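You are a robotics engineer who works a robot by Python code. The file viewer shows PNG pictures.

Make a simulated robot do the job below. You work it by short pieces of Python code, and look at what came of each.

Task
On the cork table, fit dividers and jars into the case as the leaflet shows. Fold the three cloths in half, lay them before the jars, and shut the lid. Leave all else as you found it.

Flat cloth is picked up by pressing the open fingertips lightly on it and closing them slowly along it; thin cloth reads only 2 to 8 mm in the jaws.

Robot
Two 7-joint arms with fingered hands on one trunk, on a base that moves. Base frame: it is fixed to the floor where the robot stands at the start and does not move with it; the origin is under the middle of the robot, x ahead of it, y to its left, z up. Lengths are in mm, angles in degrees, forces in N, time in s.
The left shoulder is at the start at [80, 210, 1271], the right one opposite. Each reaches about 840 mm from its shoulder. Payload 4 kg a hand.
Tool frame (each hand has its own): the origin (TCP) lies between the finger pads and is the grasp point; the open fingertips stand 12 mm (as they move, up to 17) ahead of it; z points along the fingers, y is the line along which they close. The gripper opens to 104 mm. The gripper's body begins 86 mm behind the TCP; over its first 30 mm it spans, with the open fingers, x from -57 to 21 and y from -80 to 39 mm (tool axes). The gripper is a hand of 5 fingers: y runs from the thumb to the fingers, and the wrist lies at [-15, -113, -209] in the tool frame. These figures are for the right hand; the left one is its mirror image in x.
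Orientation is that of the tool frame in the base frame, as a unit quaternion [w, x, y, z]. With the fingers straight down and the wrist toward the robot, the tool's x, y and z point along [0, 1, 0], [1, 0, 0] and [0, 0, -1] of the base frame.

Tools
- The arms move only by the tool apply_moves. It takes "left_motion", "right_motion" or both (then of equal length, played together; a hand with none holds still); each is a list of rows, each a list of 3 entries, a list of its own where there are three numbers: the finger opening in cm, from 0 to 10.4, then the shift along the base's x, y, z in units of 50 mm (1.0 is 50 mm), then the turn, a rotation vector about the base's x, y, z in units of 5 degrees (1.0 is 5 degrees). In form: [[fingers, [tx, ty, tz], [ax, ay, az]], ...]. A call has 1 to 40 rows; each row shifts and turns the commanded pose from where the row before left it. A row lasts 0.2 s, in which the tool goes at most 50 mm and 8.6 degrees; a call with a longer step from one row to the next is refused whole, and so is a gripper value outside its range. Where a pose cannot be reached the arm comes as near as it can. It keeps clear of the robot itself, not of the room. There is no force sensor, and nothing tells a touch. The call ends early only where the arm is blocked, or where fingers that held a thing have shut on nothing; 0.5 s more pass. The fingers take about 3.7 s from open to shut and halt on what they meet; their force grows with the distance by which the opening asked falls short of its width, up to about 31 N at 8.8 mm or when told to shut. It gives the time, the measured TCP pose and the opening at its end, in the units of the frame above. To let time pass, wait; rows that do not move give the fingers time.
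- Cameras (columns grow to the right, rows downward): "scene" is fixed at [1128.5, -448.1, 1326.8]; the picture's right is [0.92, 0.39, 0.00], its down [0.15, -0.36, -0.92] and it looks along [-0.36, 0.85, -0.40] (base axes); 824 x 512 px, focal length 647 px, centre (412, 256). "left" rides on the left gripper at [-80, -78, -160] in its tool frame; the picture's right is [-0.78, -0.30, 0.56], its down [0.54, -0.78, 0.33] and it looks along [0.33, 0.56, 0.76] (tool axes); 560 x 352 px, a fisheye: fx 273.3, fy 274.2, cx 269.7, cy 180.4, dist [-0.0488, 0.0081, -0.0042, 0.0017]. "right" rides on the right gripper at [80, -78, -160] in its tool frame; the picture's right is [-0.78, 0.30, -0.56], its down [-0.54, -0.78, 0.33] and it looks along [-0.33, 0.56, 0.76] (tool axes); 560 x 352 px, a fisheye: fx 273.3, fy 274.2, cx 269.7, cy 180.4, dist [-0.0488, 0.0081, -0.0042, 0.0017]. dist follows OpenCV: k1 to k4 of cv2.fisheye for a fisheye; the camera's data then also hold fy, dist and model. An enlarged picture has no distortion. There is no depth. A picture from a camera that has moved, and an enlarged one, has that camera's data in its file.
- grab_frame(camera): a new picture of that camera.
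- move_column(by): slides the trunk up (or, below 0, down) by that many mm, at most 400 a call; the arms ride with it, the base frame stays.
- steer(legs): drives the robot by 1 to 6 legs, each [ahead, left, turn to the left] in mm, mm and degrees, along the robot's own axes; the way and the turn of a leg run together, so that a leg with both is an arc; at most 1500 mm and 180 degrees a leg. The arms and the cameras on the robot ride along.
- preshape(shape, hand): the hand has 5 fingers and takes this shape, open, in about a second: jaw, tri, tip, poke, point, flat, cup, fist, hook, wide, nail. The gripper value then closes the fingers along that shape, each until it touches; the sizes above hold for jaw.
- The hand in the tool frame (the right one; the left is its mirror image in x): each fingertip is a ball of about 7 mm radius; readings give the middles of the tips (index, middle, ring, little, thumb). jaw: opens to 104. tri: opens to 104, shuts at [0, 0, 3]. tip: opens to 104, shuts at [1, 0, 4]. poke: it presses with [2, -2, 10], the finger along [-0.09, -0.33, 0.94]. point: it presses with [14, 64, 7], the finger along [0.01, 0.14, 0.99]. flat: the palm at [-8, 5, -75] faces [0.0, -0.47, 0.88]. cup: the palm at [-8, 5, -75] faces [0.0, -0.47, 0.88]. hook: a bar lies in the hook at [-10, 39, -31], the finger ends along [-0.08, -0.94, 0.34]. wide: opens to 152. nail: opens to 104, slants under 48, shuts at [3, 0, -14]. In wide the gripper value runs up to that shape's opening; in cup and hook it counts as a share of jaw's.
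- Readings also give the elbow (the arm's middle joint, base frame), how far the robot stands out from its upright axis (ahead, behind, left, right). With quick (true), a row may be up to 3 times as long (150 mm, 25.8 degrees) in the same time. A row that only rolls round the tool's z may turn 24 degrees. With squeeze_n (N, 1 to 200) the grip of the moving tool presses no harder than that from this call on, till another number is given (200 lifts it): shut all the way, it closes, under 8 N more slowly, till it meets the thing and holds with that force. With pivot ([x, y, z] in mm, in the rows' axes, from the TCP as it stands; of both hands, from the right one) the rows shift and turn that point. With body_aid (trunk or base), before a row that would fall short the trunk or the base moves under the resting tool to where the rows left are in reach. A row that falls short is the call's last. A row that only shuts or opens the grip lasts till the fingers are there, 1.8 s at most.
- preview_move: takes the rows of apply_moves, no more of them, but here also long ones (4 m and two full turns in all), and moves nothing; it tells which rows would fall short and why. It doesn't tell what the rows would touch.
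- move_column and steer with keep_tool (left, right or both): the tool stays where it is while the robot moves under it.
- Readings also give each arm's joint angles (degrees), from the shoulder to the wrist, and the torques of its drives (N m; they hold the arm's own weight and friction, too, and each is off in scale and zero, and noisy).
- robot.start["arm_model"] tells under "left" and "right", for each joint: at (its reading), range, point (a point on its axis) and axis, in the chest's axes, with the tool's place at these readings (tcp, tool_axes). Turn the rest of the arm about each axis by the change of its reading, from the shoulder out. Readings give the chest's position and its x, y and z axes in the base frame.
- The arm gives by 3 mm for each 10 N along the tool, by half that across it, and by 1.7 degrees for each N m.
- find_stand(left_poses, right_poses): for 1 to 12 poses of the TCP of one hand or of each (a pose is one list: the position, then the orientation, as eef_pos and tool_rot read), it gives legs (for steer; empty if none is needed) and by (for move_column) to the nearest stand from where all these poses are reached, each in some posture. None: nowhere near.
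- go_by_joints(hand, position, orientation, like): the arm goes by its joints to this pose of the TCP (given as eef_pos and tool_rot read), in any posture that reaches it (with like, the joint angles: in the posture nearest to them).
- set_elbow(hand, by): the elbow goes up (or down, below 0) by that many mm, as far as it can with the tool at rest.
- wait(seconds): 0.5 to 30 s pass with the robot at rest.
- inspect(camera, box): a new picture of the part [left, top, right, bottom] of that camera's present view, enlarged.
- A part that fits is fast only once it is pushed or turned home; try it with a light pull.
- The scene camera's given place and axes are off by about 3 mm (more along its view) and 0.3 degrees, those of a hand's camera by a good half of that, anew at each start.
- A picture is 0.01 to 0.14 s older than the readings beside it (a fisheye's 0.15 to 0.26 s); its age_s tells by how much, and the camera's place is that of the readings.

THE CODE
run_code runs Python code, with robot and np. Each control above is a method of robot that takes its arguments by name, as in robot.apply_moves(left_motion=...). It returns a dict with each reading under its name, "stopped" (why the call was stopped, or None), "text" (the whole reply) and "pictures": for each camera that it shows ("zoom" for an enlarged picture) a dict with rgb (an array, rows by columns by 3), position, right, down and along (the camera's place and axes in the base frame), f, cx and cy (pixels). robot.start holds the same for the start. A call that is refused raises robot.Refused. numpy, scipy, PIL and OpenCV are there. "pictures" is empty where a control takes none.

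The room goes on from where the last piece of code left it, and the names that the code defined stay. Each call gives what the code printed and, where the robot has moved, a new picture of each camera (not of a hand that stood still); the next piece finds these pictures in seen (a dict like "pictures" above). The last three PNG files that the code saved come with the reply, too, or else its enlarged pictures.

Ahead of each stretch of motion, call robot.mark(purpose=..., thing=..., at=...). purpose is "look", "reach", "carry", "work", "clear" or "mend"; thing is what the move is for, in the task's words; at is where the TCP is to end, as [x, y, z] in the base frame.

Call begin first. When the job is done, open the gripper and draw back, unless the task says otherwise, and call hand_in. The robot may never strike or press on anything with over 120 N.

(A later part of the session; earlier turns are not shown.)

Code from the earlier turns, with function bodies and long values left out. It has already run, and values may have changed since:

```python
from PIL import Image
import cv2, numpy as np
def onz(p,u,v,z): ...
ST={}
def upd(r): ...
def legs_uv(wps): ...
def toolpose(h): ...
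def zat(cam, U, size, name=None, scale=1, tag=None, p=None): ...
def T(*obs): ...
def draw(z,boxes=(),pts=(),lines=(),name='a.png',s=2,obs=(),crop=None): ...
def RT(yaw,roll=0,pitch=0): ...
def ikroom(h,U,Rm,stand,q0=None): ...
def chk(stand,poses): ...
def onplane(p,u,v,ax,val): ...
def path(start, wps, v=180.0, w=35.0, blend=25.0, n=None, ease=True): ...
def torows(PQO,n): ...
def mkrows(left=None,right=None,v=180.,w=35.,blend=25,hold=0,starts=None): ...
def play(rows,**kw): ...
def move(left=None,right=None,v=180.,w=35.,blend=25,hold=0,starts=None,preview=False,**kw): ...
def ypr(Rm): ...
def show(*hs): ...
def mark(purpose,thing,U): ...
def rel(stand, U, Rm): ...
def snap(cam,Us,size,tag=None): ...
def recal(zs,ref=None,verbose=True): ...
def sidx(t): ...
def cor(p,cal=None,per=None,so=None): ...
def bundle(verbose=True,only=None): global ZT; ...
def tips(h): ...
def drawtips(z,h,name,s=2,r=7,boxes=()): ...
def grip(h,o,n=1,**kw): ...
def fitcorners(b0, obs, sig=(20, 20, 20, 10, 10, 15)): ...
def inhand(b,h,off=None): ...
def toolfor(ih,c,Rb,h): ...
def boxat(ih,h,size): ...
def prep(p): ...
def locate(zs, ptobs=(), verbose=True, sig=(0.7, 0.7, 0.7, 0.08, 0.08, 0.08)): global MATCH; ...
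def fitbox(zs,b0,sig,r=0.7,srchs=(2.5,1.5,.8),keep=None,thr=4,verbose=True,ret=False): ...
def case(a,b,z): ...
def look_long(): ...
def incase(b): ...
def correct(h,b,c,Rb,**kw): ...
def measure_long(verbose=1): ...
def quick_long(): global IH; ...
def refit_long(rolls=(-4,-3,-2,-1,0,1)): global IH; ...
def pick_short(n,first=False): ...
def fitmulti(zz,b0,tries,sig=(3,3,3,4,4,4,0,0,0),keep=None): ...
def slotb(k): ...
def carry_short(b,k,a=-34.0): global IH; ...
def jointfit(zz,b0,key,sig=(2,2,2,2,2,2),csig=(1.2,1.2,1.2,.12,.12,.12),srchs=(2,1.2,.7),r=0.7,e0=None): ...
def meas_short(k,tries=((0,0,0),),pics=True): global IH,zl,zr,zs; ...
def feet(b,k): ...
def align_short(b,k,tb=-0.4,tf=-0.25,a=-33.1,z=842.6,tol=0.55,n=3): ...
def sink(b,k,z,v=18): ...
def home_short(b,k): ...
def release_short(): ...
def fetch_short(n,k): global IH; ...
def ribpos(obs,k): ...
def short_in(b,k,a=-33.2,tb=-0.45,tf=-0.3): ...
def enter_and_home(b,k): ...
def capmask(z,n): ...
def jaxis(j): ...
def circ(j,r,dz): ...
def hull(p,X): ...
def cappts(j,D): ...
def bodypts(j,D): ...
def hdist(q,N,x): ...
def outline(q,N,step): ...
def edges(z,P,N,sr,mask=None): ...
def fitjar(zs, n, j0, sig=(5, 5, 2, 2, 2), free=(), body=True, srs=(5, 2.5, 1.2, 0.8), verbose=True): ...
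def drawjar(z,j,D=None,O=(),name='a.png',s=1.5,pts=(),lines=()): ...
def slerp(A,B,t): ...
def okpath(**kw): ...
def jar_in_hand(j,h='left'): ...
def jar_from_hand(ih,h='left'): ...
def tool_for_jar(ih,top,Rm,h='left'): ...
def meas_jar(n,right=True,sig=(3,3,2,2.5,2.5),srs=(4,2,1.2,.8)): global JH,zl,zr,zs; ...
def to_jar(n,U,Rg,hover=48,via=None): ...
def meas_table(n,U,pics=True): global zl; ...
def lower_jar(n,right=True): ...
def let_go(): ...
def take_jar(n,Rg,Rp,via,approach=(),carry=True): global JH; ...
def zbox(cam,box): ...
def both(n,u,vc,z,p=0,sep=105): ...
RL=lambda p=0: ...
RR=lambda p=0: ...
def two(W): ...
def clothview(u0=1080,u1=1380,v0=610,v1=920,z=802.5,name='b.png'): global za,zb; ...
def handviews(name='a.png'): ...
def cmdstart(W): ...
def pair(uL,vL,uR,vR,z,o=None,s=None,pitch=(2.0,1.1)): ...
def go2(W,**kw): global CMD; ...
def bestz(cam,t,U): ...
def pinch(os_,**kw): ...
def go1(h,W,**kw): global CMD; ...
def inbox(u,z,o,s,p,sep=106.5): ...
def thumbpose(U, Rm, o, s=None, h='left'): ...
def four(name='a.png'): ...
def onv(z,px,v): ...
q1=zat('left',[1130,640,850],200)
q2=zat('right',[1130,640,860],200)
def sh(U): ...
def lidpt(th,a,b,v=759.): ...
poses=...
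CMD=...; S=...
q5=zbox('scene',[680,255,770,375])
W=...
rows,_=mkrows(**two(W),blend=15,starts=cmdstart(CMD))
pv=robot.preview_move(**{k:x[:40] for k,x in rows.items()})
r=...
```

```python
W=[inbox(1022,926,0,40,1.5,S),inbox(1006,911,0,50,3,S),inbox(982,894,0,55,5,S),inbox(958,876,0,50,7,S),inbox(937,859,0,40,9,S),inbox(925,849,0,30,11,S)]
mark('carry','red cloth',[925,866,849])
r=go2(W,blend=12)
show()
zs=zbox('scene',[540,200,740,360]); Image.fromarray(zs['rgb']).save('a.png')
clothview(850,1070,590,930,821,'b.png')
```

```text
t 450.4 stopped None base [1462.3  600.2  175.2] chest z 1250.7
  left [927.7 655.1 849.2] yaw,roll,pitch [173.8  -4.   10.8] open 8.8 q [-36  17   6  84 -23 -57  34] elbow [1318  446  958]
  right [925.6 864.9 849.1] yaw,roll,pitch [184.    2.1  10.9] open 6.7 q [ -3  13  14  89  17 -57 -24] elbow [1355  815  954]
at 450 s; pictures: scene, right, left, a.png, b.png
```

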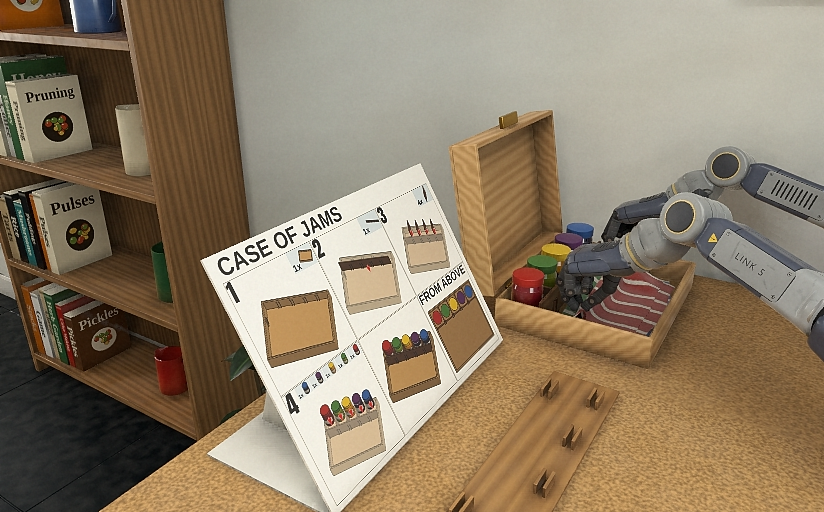

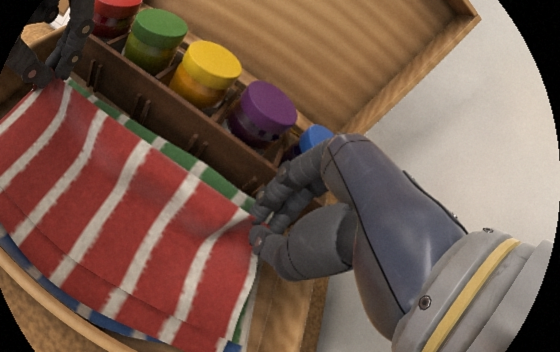

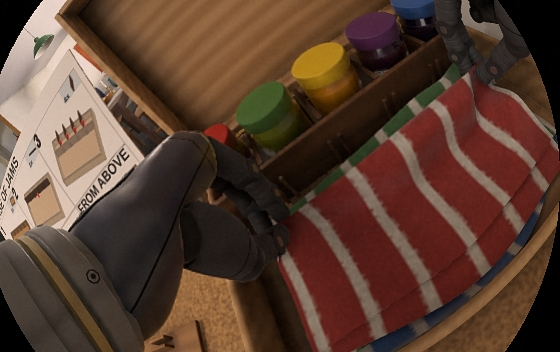

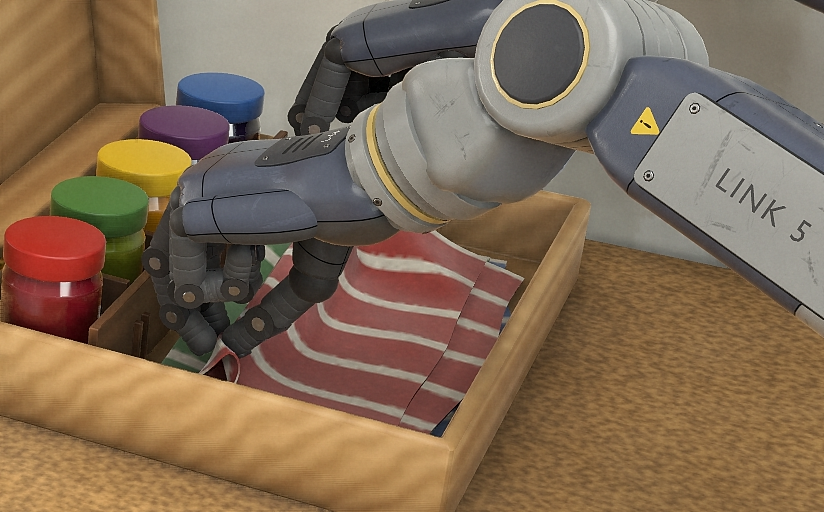

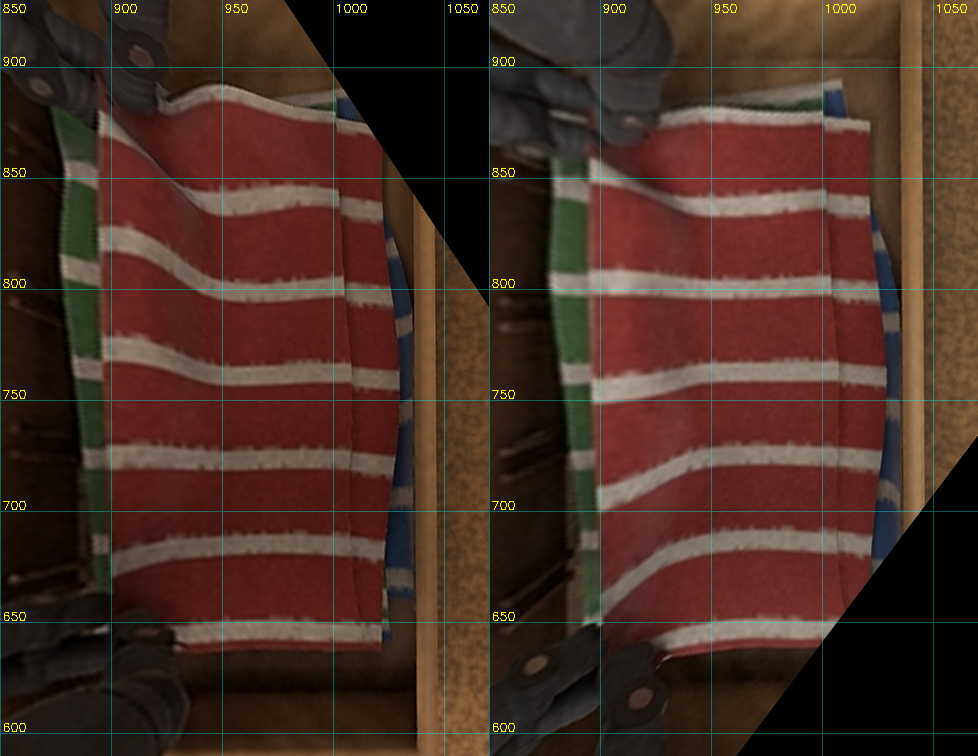

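```python
mark('clear','red cloth',[940,866,915])
W=[inbox(927,849,22,7,11,S),inbox(930,868,28,45,11,S),inbox(945,915,36,90,9,S+2)]
r=go2(W,blend=3)
show()
zs=zbox('scene',[540,200,740,360]); Image.fromarray(zs['rgb']).save('a.png')
clothview(850,1070,590,930,821,'b.png')
```

```text
t 452.2 stopped None base [1462.3  600.2  175.2] chest z 1250.7
  left [948.7 653.9 915.9] yaw,roll,pitch [173.9  -4.1   9.1] open 34.2 q [-37  20   6  95 -21 -72  29] elbow [1308  455  961]
  right [945.3 867.6 915.9] yaw,roll,pitch [183.9   1.9   9.2] open 35.9 q [ -2  16  14 100  14 -73 -20] elbow [1340  816  957]
at 452 s; pictures: scene, right, left, a.png, b.png
```

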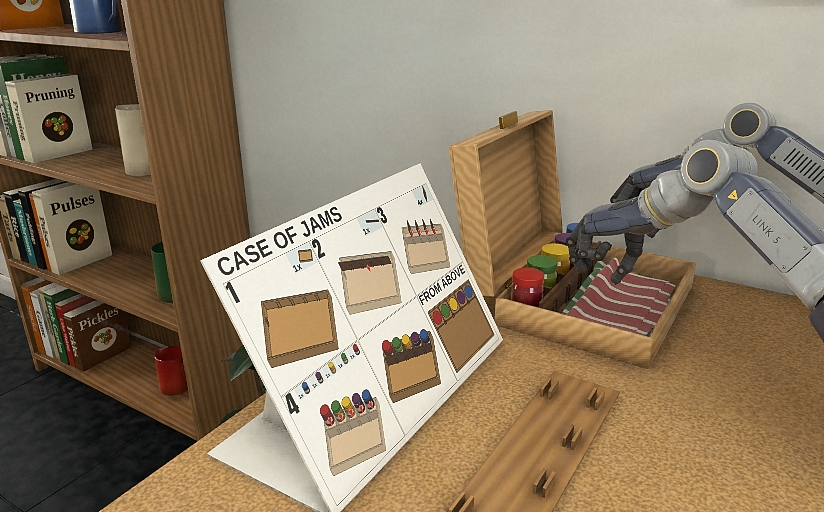

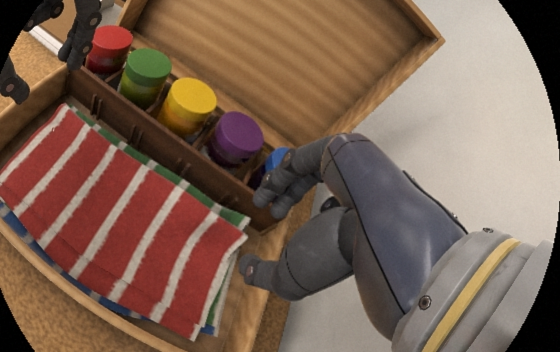

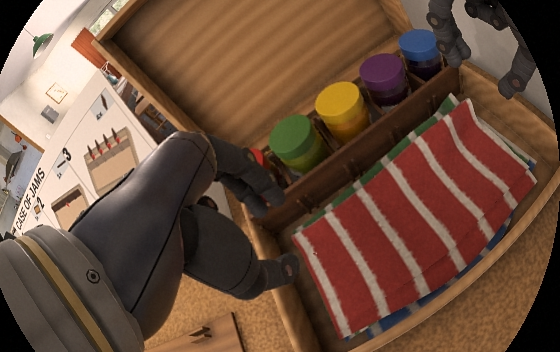

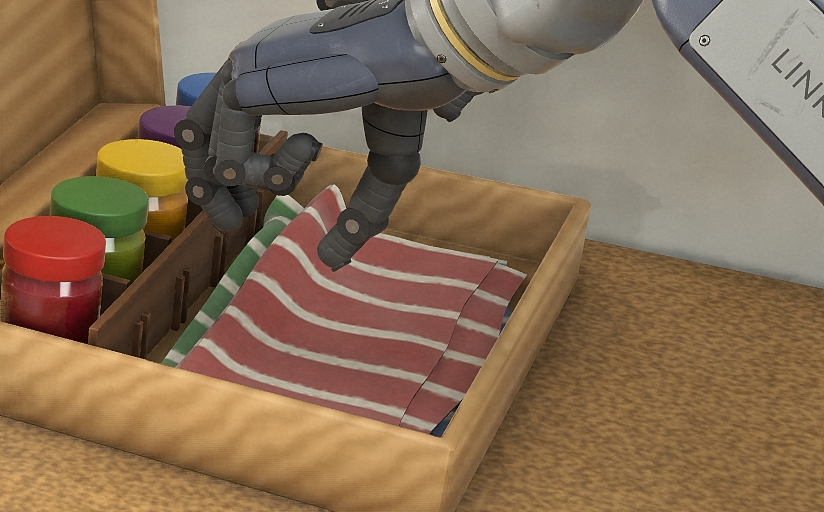

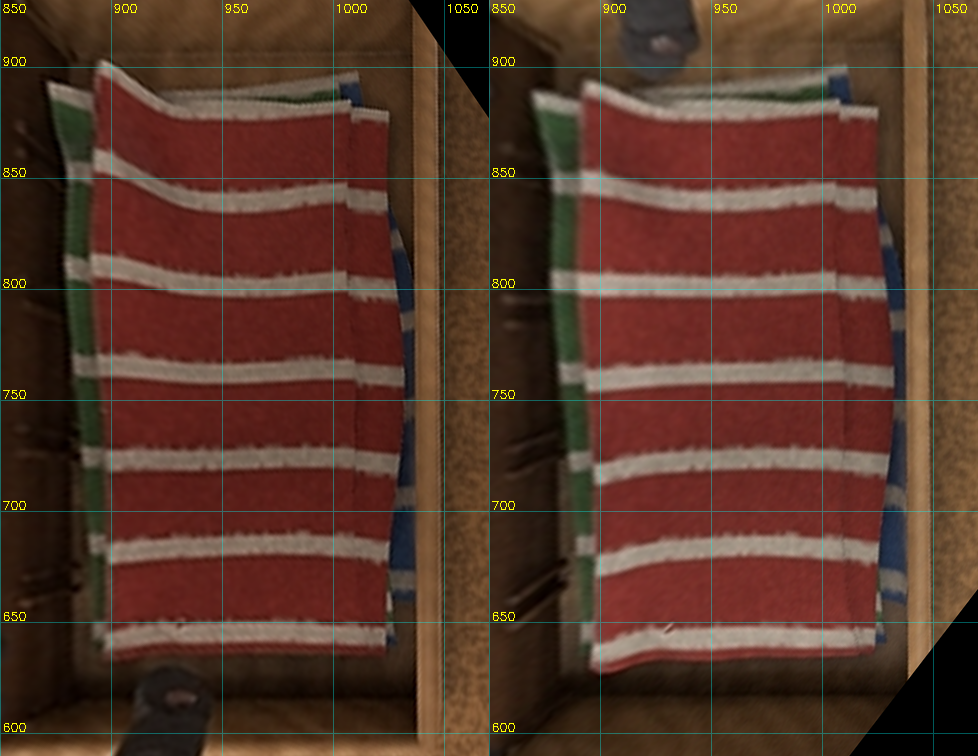

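```python
CMD=((*toolpose('left'),36),(*toolpose('right'),36))
Lw=[([1030,620,935],RL(7),40,170),([1110,470,935],RL(6),50,170)]
Rw=[([945,840,1020],RT(183,1,8),50,200),([865,780,1135],RT(181,0,4),60,200),([790,760,1158],RT(180,0,0),64,160),([742,759,1148],RT(180,0,-2),64,100)]
rows,_=mkrows(Lw,Rw,blend=50,starts=cmdstart(CMD))
pv=robot.preview_move(**{k:x[:40] for k,x in rows.items()}); print(len(rows['left_motion']),pv['text'][:400])
if 'every row' in pv['text']:
    mark('reach','lid',[742,759,1148])
    r=move(left=Lw,right=Rw,blend=50,starts=cmdstart(CMD)); CMD=(Lw[-1],Rw[-1])
    show(); print(ST['right_fingertips'])
    q1=zat('right',[733,759,1098],130); q2=zbox('scene',[470,70,560,160]); q3=zat('left',[733,759,1098],200)
    for q in (q1,q2,q3): print(q['id'],q['rgb'].shape)
    Image.fromarray(np.hstack([q1['rgb'],q3['rgb']])).save('a.png'); Image.fromarray(q2['rgb']).save('b.png')
```

```text
15 every row is in reach
left fingertips at the last pose, as now bent (base frame): [[1152.0, 286.0, 934.0], [1147.0, 268.0, 933.0], [1178.0, 239.0, 987.0], [1177.0, 226.0, 993.0], [1198.0, 263.0, 929.0]]
right fingertips at the last pose, as now bent (base frame): [[837.0, 614.0, 1143.0], [840.0, 630.0, 1143.0], [872.0, 642.0, 1203.0], [875.0, 654.0, 1210.0], [888.0, 614.0, 1146.0]]
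t 456.4 stopped None base [1462.3  600.2  175.2] chest z 1250.4
  left [1109.2  469.2  934. ] yaw,roll,pitch [173.9  -3.7   6.1] open 47.9 q [-31 -24  18 138  -1 -73  17] elbow [1485  323  984]
  right [ 741.9  758.4 1147.5] yaw,roll,pitch [180.2  -0.1  -2.2] open 62.2 q [-11  85   5  32  -7 -82   2] elbow [1107  786 1207]
[[8.7, 37.8, 4.1], [-8.5, 37.5, 3.7], [-25.4, -6.6, -54.5], [-36.8, -8.5, -62.1], [0.4, -40.8, 2.3]]
Traceback (most recent call last):
  File "code163", line 10, in <module>
    q1=zat('right',[733,759,1098],130); q2=zbox('scene',[470,70,560,160]); q3=zat('left',[733,759,1098],200)
                                                                              ~~~^^^^^^^^^^^^^^^^^^^^^^^^^^^
  File "code21", line 13, in zat
    z=camuv(zoom(cam,[round(b) for b in box],name,scale)); z['cam']=cam; z['tag']=tag; z['t']=ST['clock']
            ~~~~^^^^^^^^^^^^^^^^^^^^^^^^^^^^^^^^^^^^^^^^
  File "code13", line 4, in zoom
    r=robot.inspect(camera=cam,box=[float(b) for b in box]); z=r['pictures']['zoom']
Refused: -43.0 is not a number from 0 to 352
at 456 s; pictures: scene, right, left, 1225_zoom.png, 1226_zoom.png
```

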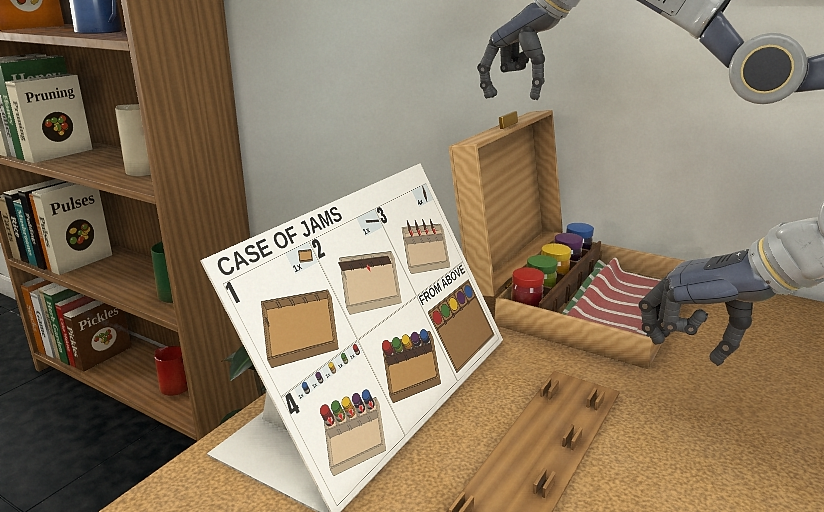

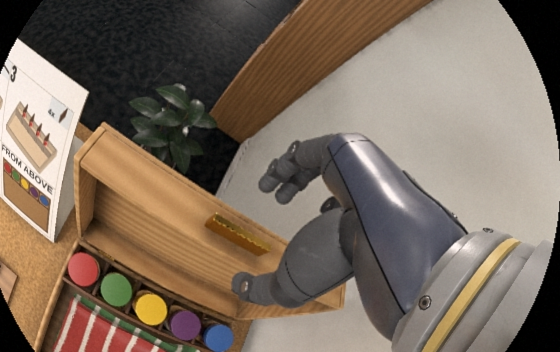

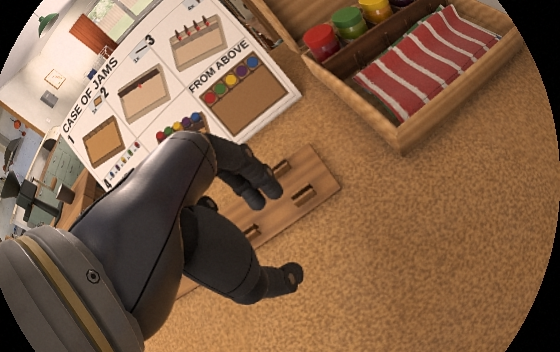

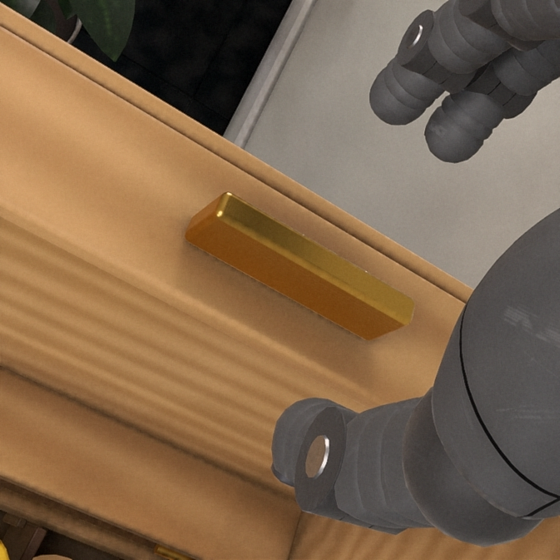

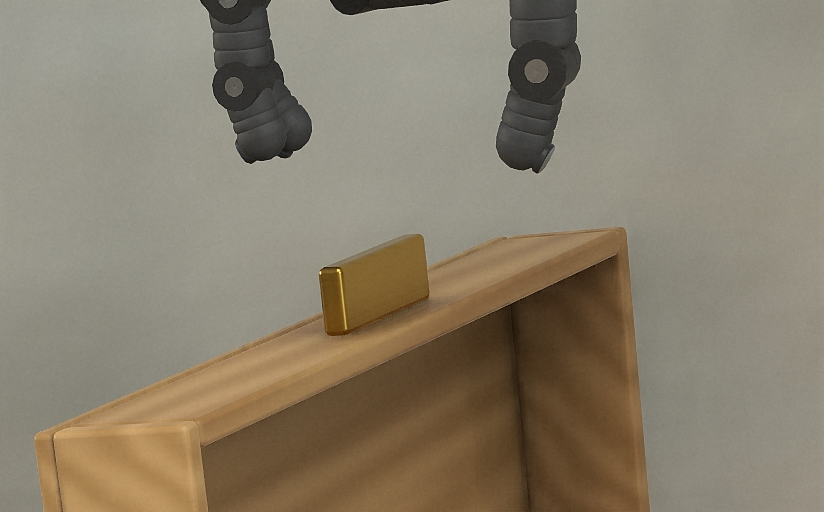

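```python
i1,i2=q1['id'],q2['id']
def tolid(P,th=100):
    t=np.radians(th); d=np.array([P[0]-799,P[2]-850.5]); return np.round([d@[np.cos(t),np.sin(t)],d@[-np.sin(t),np.cos(t)]],1)
for n,a,b in (('top front L',(218,216),(340,269)),('top front R',(408,324),(424,235)),('base front L',(186,239),(345,334)),('base front R',(370,340),(429,297)),('top back L',(227,192),(320,268))):
    P,e=T((i1,*a),(i2,*b)); print(n,P,e,tolid(P))
q3=zat('right',[760,610,1090],110); q4=zat('right',[800,700,850],200); q5=zbox('scene',[470,265,550,335]); q6=zbox('right',[30,100,360,352])
for q in (q3,q4,q5,q6): print(q['id'],q['rgb'].shape)
Image.fromarray(np.hstack([q3['rgb'],q4['rgb']])).save('a.png'); Image.fromarray(q5['rgb']).save('b.png'); Image.fromarray(q6['rgb']).resize((1120,1120)).save('c.png')
```

```text
top front L [ 738.34  731.42 1109.53] [0.0, 0.0] [265.6  14.8]
top front R [ 738.18  789.42 1109.73] [0.3, 0.3] [265.9  14.9]
base front L [ 740.91  731.64 1090.95] [0.0, 0.0] [246.9  15.5]
base front R [ 740.71  790.15 1091.24] [0.3, 0.3] [247.2  15.6]
top back L [ 732.11  730.87 1109.3 ] [0.2, 0.2] [266.5  20.9]
544 (560, 560, 3)
545 (560, 560, 3)
546 (512, 824, 3)
547 (560, 560, 3)
at 456 s; pictures: a.png, b.png, c.png
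```

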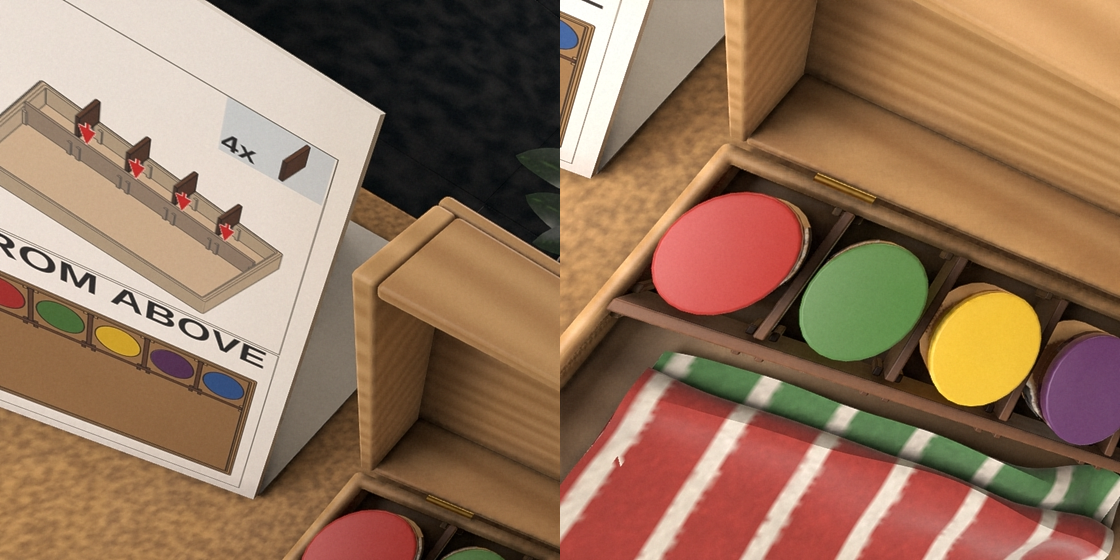

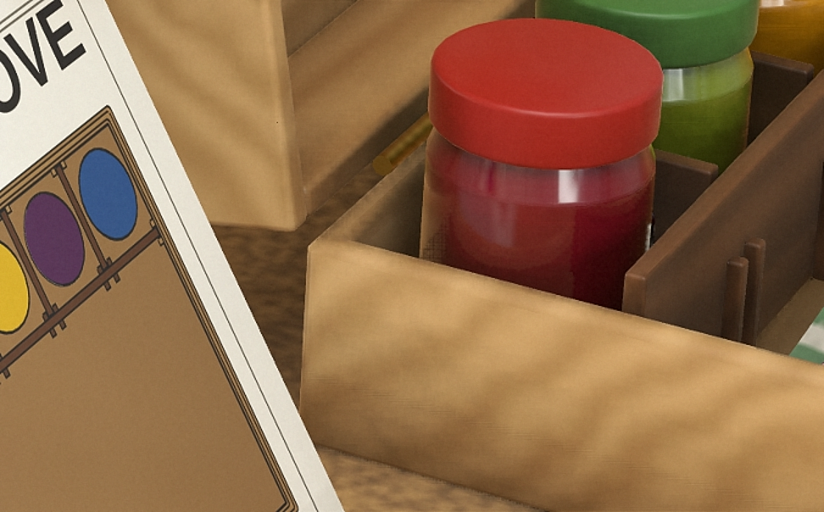

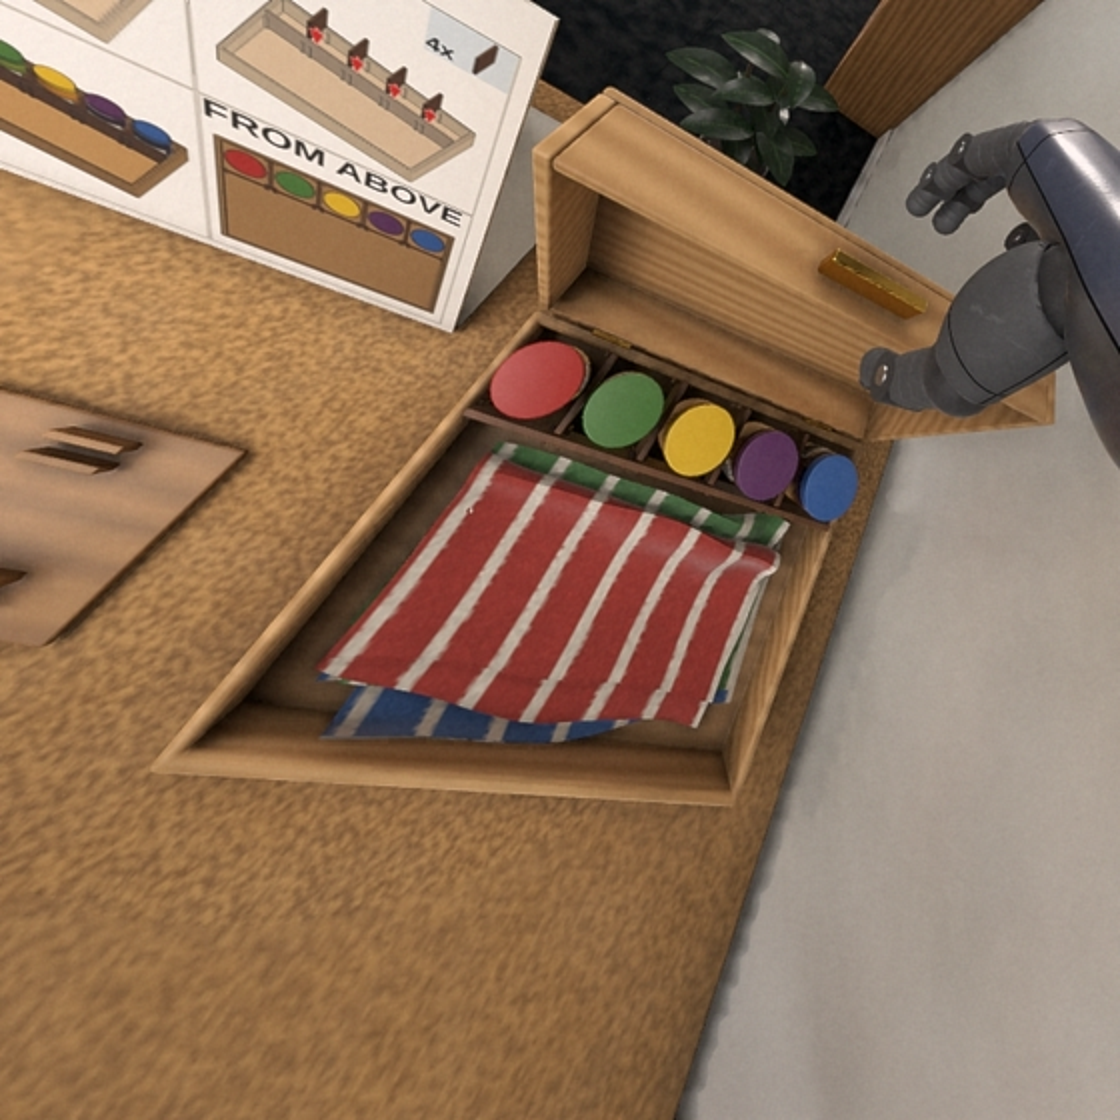

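```python
i3,i4,i5=q3['id'],q4['id'],q5['id']
print('case corner',T((i4,165,143),(i5,309,245)))
print('lid corner',T((i4,183,141),(i5,303,226)))
print('hinge end',T((i4,256,177),(i5,380,166)))
print('lid rim top L',T((i3,355,274),(i2,198,421)))
print('lid top back L',T((i3,443,198),(i2,34,435)))
print('hinge on z',[onz(cor(q4),*p,851).round(1) for p in ((256,177),(315,198))])
print('front corners',[onz(cor(q6),(p[0]+.5)/2-.5,(p[1]+.5)/2-.5,850.7).round(1) for p in ((152,770),(736,806),(541,311))])
```

```text
case corner (array([802.11, 603.18, 849.53]), [0.3, 0.3])
lid corner (array([798.11, 608.86, 850.6 ]), [0.0, 0.0])
hinge end (array([799.82, 645.72, 850.24]), [0.4, 0.4])
lid rim top L (array([ 757.13,  604.63, 1094.43]), [1.6, 1.6])
lid top back L (array([ 711.87,  601.63, 1084.74]), [0.3, 0.3])
hinge on z [array([800.2, 645.9, 851. ]), array([798.6, 675.3, 851. ])]
front corners [array([1045.4,  606. ,  850.7]), array([1043.5,  919.2,  850.7]), array([800.7, 605.5, 850.7])]
at 456 s; pictures: none, as the robot has not moved
```

```python
HV=760.5
def lidpt(th,a,b,v=HV):
    t=np.radians(th); return np.array([799.3+a*np.cos(t)-b*np.sin(t),v,850.5+a*np.sin(t)+b*np.cos(t)])
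def lidpose(th,a,b,rho,o,s=None):
    Rm=RT(180.4,0,rho+90-th); p=lidpt(th,a,b)-Rm@np.array([0.3,-(o/2+8.3),2.6])
    return (p,Rm,o)+((s,) if s else ())
CMD=((*toolpose('left'),50),(*toolpose('right'),64))
W=[lidpose(100,283,-8,7,38,28),lidpose(100,272,1.2,7,20,22),lidpose(100,257.3,1.2,7,20,25)]
print([w[0].round(1) for w in W])
if okpath(right=W,blend=10):
    mark('reach','lid',W[-1][0])
    r=move(right=W,blend=10); CMD=(CMD[0],W[-1])
    show('right'); print([tolid(p) for p in tips('right')[[0,1,4]]])
    q1=zat('right',[735,760,1100],110); q2=zbox('scene',[470,70,560,160])
    Image.fromarray(np.hstack([q1['rgb'][:512],q2['rgb']])).save('a.png')
```

```text
[array([ 730.6,  760.6, 1131.8]), array([ 732.5,  760.7, 1119.8]), array([ 735. ,  760.7, 1105.3])]
t 458.7 stopped None base [1462.3  600.2  175.2] chest z 1250.4
  right [ 735.4  760.6 1105.6] yaw,roll,pitch [180.3   0.1  -3.1] open 20.2 q [-10  82   5  30  -6 -78   2] elbow [1110  788 1189]
[array([262.2,  33.7]), array([259.7,  33.9]), array([257.1,   3.5])]
at 459 s; pictures: scene, right, a.png
```

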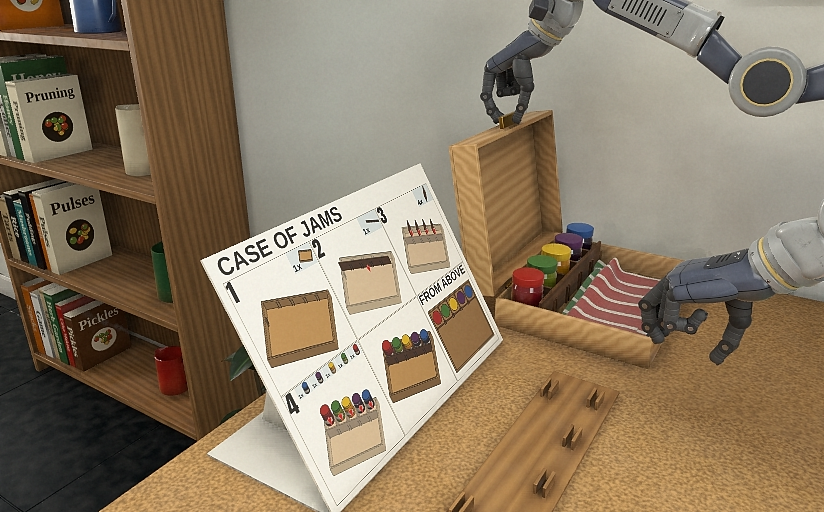

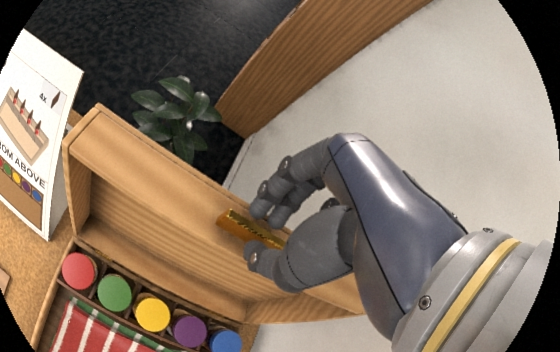

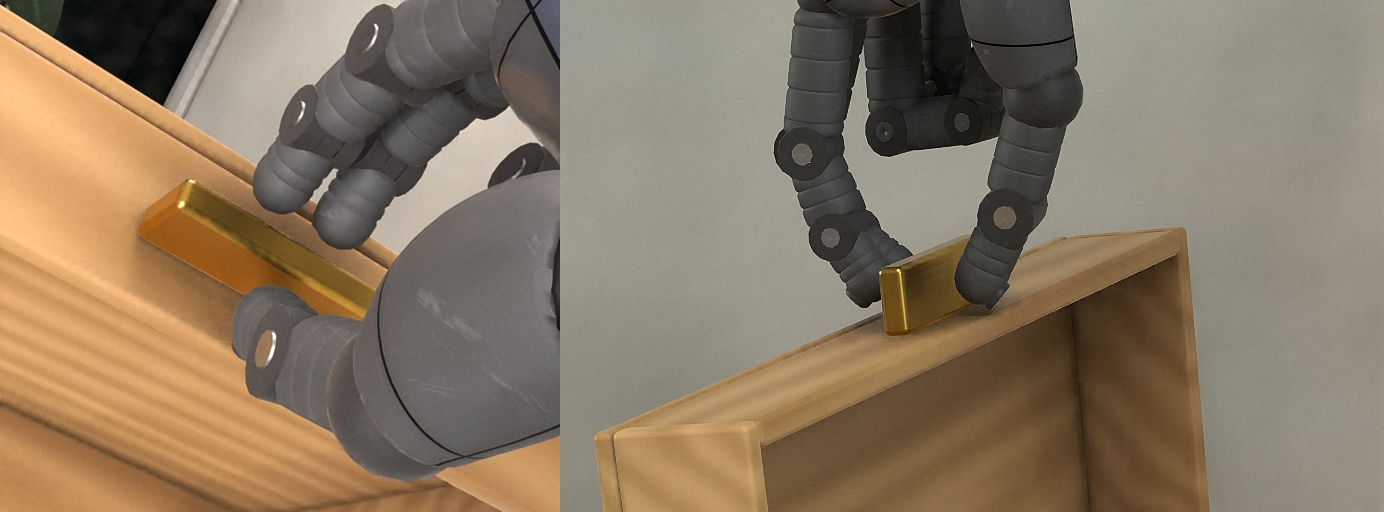

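```python
W=[lidpose(99,256.8,0,6,20,30),lidpose(97,256.6,-2.5,5,20,45)]+[lidpose(th,256.6,-2.5,np.interp(th,[62,85,97],[1,2,5]),20,80) for th in np.arange(94,63,-3.)]
if okpath(right=W,blend=12):
    mark('work','lid',W[-1][0])
    r=move(right=W,blend=12,starts={'right':CMD[1][:2]}); CMD=(CMD[0],W[-1])
    show('right'); print([tolid(p,64) for p in tips('right')[[0,1,4]]],ST['right_joint torques'])
    q1=zat('right',lidpt(64,255,18),110); q2=zat('scene',lidpt(64,255,18),200)
    Image.fromarray(np.hstack([q1['rgb'][:512],q2['rgb']])).save('a.png')
```

```text
t 461.9 stopped None base [1462.3  600.2  175.2] chest z 1250.4
  right [ 899.5  761.1 1090.8] yaw,roll,pitch [180.5   0.3  26.8] open 21.0 q [-15  30   4 110  -6 -77   3] elbow [1271  793  982]
[array([257. ,  32.3]), array([257.2,  32.3]), array([256.7,  -2.9])] [0.24, 9.96, 0.19, 3.78, -0.05, 0.93, -0.16]
at 462 s; pictures: scene, right, a.png
```

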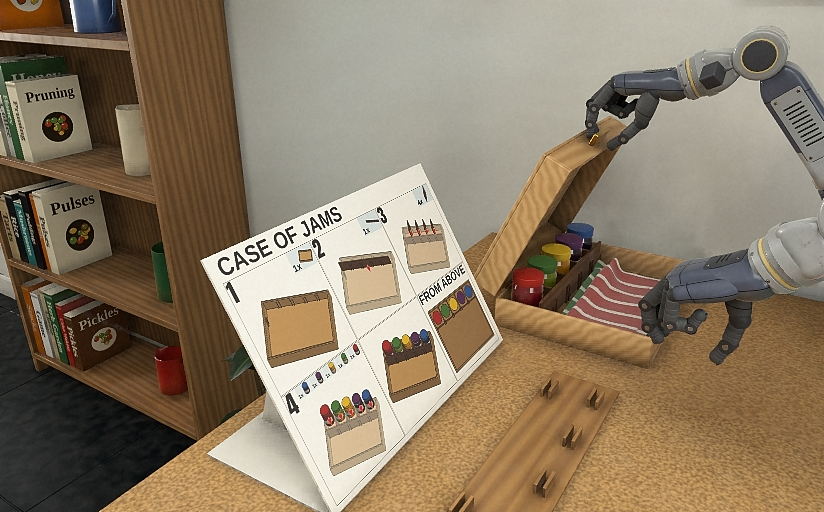

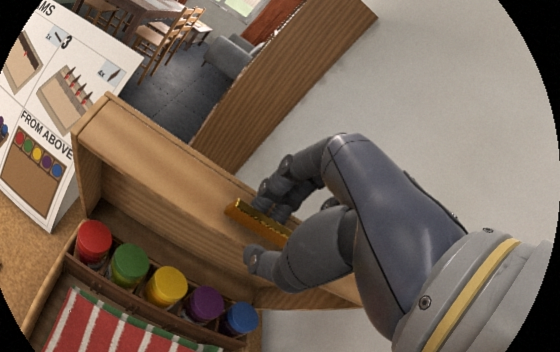

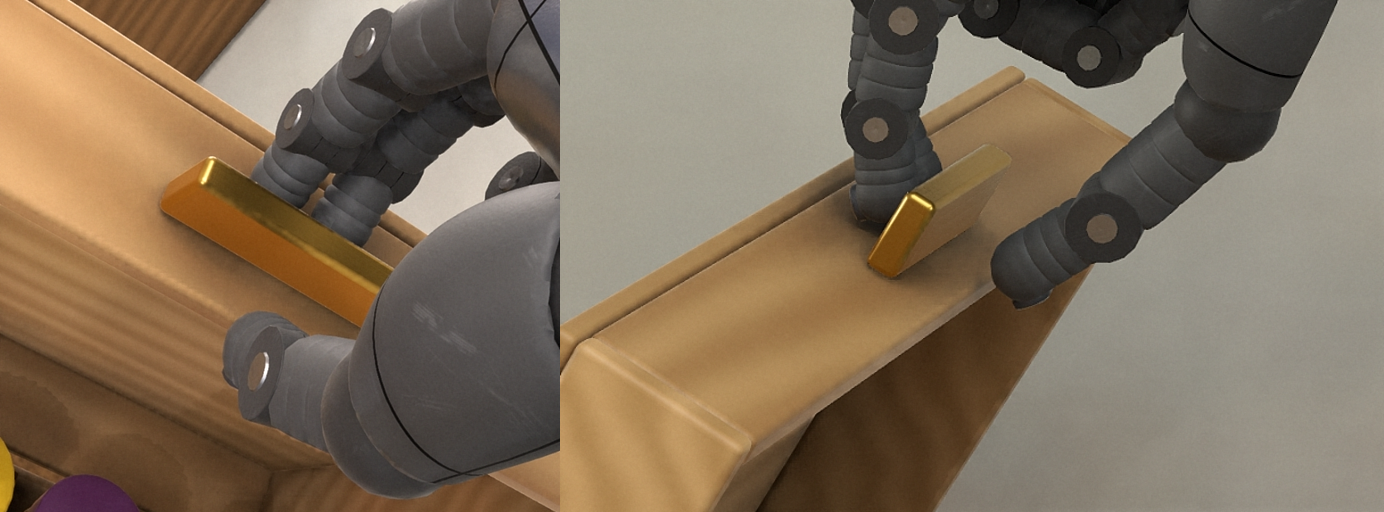

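```python
W=[lidpose(th,257.2,-2.5,1,20,80) for th in np.arange(61,33,-3.)]
if okpath(right=W,blend=12):
    mark('work','lid',W[-1][0])
    r=move(right=W,blend=12,starts={'right':CMD[1][:2]}); CMD=(CMD[0],W[-1])
    show('right'); print([tolid(p,34) for p in tips('right')[[0,1,4]]],ST['right_joint torques'])
    q1=zat('right',lidpt(34,255,18),110); q2=zat('scene',lidpt(34,255,18),200)
    Image.fromarray(np.hstack([q1['rgb'][:512],q2['rgb']])).save('a.png')
```

```text
t 465.0 stopped None base [1462.3  600.2  175.2] chest z 1250.4
  right [1006.6  761.6 1009.8] yaw,roll,pitch [180.1   0.3  57.2] open 19.9 q [ 15 -26 -23 118 -59   0  50] elbow [1543  775  988]
[array([258.3,  33.3]), array([257.8,  32.7]), array([257.7,  -2. ])] [-0.18, 0.76, -0.39, 6.26, 0.1, 0.73, -0.13]
at 465 s; pictures: scene, right, a.png
```

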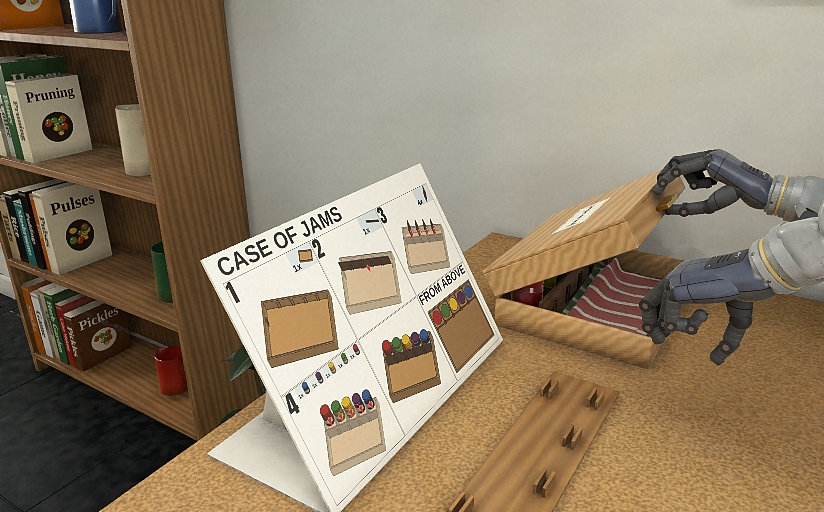

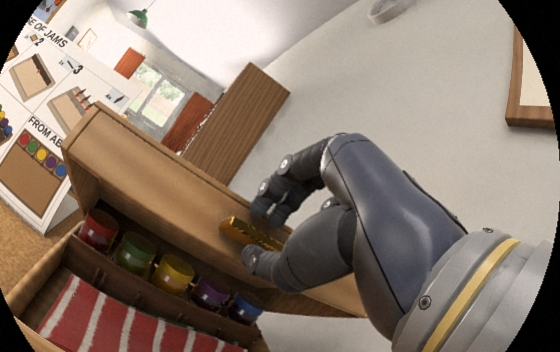

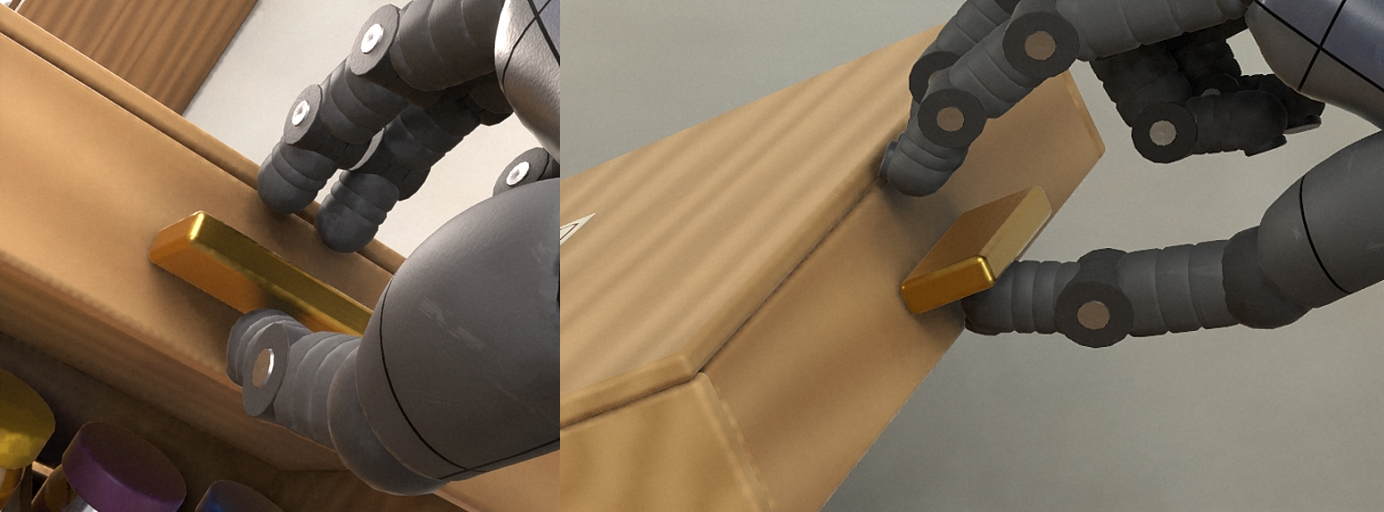

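```python
def lp(th,pitch,o,s,a=257.4): return lidpose(th,a,8,pitch-90+th,o,s)
W=[lp(30.5,57.5,36,16),lp(28,58,52,20)]+[lp(th,np.interp(th,[0,28],[55,58]),52,65) for th in np.arange(25,3.9,-3.)]+[lp(1.5,55,52,30),lp(-1.2,55,52,15)]
print([w[0].round() for w in W])
if okpath(right=W,blend=12):
    mark('work','lid',W[-1][0])
    r=move(right=W,blend=12,starts={'right':CMD[1][:2]}); CMD=(CMD[0],W[-1])
    show('right'); print([tolid(p,0) for p in tips('right')[[0,1,4]]],ST['right_joint torques'])
    q1=zat('right',lidpt(0,250,18),140); q2=zbox('scene',[470,210,730,380]); q3=zat('left',[1040,650,850],170)
    Image.fromarray(np.hstack([q1['rgb'],q3['rgb']])).save('a.png'); Image.fromarray(q2['rgb']).save('b.png')
```

```text
[array([1005.,  761., 1012.]), array([1007.,  761., 1009.]), array([1013.,  761.,  997.]), array([1019.,  761.,  985.]), array([1024.,  761.,  972.]), array([1028.,  761.,  959.]), array([1031.,  761.,  946.]), array([1034.,  761.,  933.]), array([1037.,  761.,  920.]), array([1038.,  761.,  906.]), array([1039.,  761.,  895.]), array([1039.,  761.,  883.])]
t 469.9 stopped None base [1462.3  600.2  175.2] chest z 1251.2
  right [1039.6  761.1  883.4] yaw,roll,pitch [179.8   0.8  55. ] open 51.0 q [ 27 -32 -21  98 -33  26  20] elbow [1557  731 1008]
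[array([218.6,  57.4]), array([218.6,  58. ]), array([257.4,   3.3])] [-0.29, -0.99, -0.95, 6.55, 0.2, 1.1, -0.1]
at 470 s; pictures: scene, right, a.png, b.png
```

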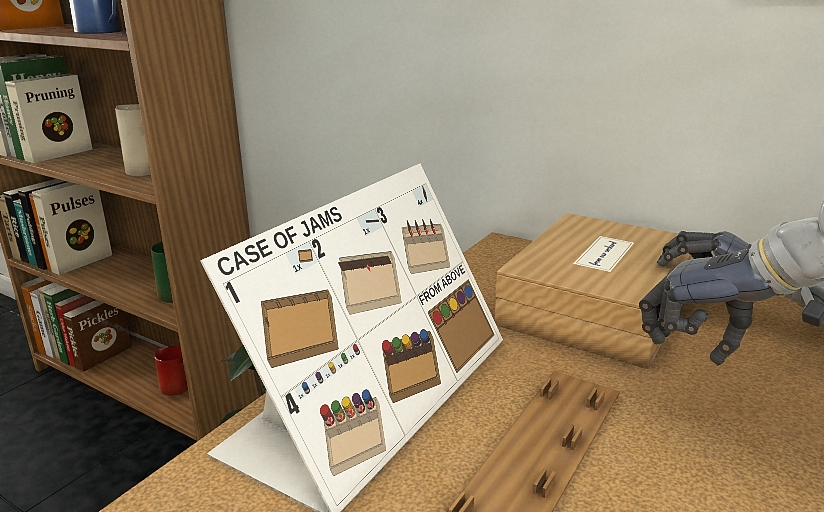

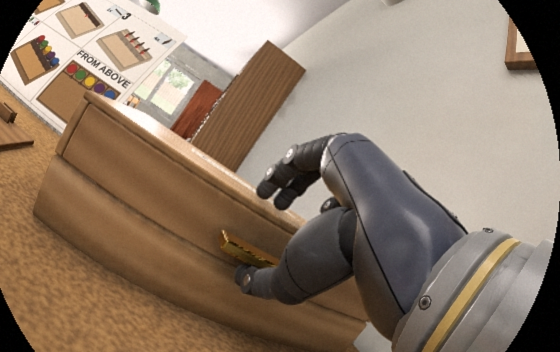

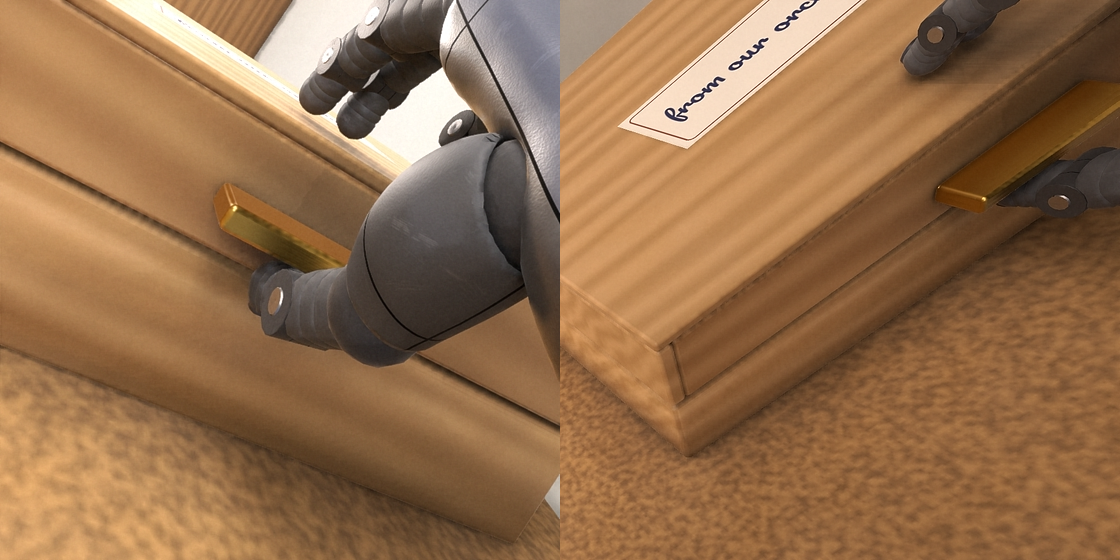

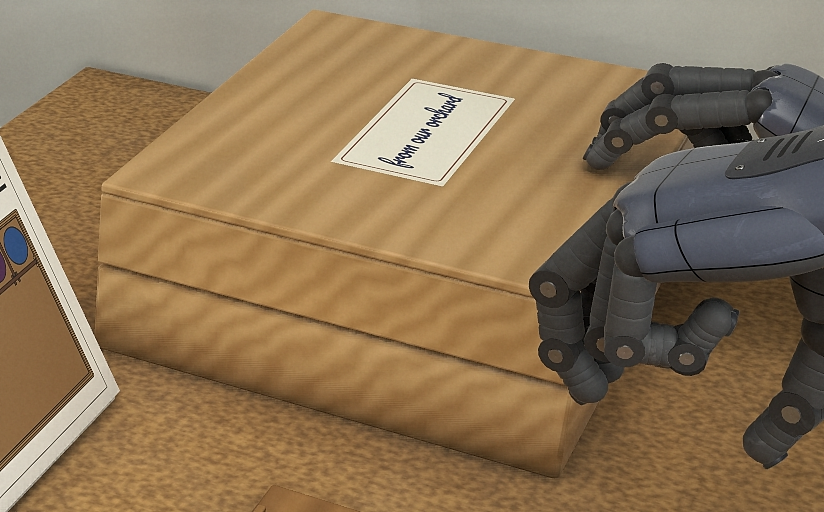

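```python
q1=zat('right',lidpt(0,255,12),60); q3=zat('left',[1058,750,860],70); q2=zbox('scene',[590,305,650,345]); q4=zbox('scene',[490,275,550,315])
Image.fromarray(np.hstack([q1['rgb'],q3['rgb']])).save('a.png'); Image.fromarray(np.hstack([q4['rgb'],q2['rgb']])).save('b.png'); print(q1['id'],q3['id'])
```

```text
557 558
at 470 s; pictures: a.png, b.png
```

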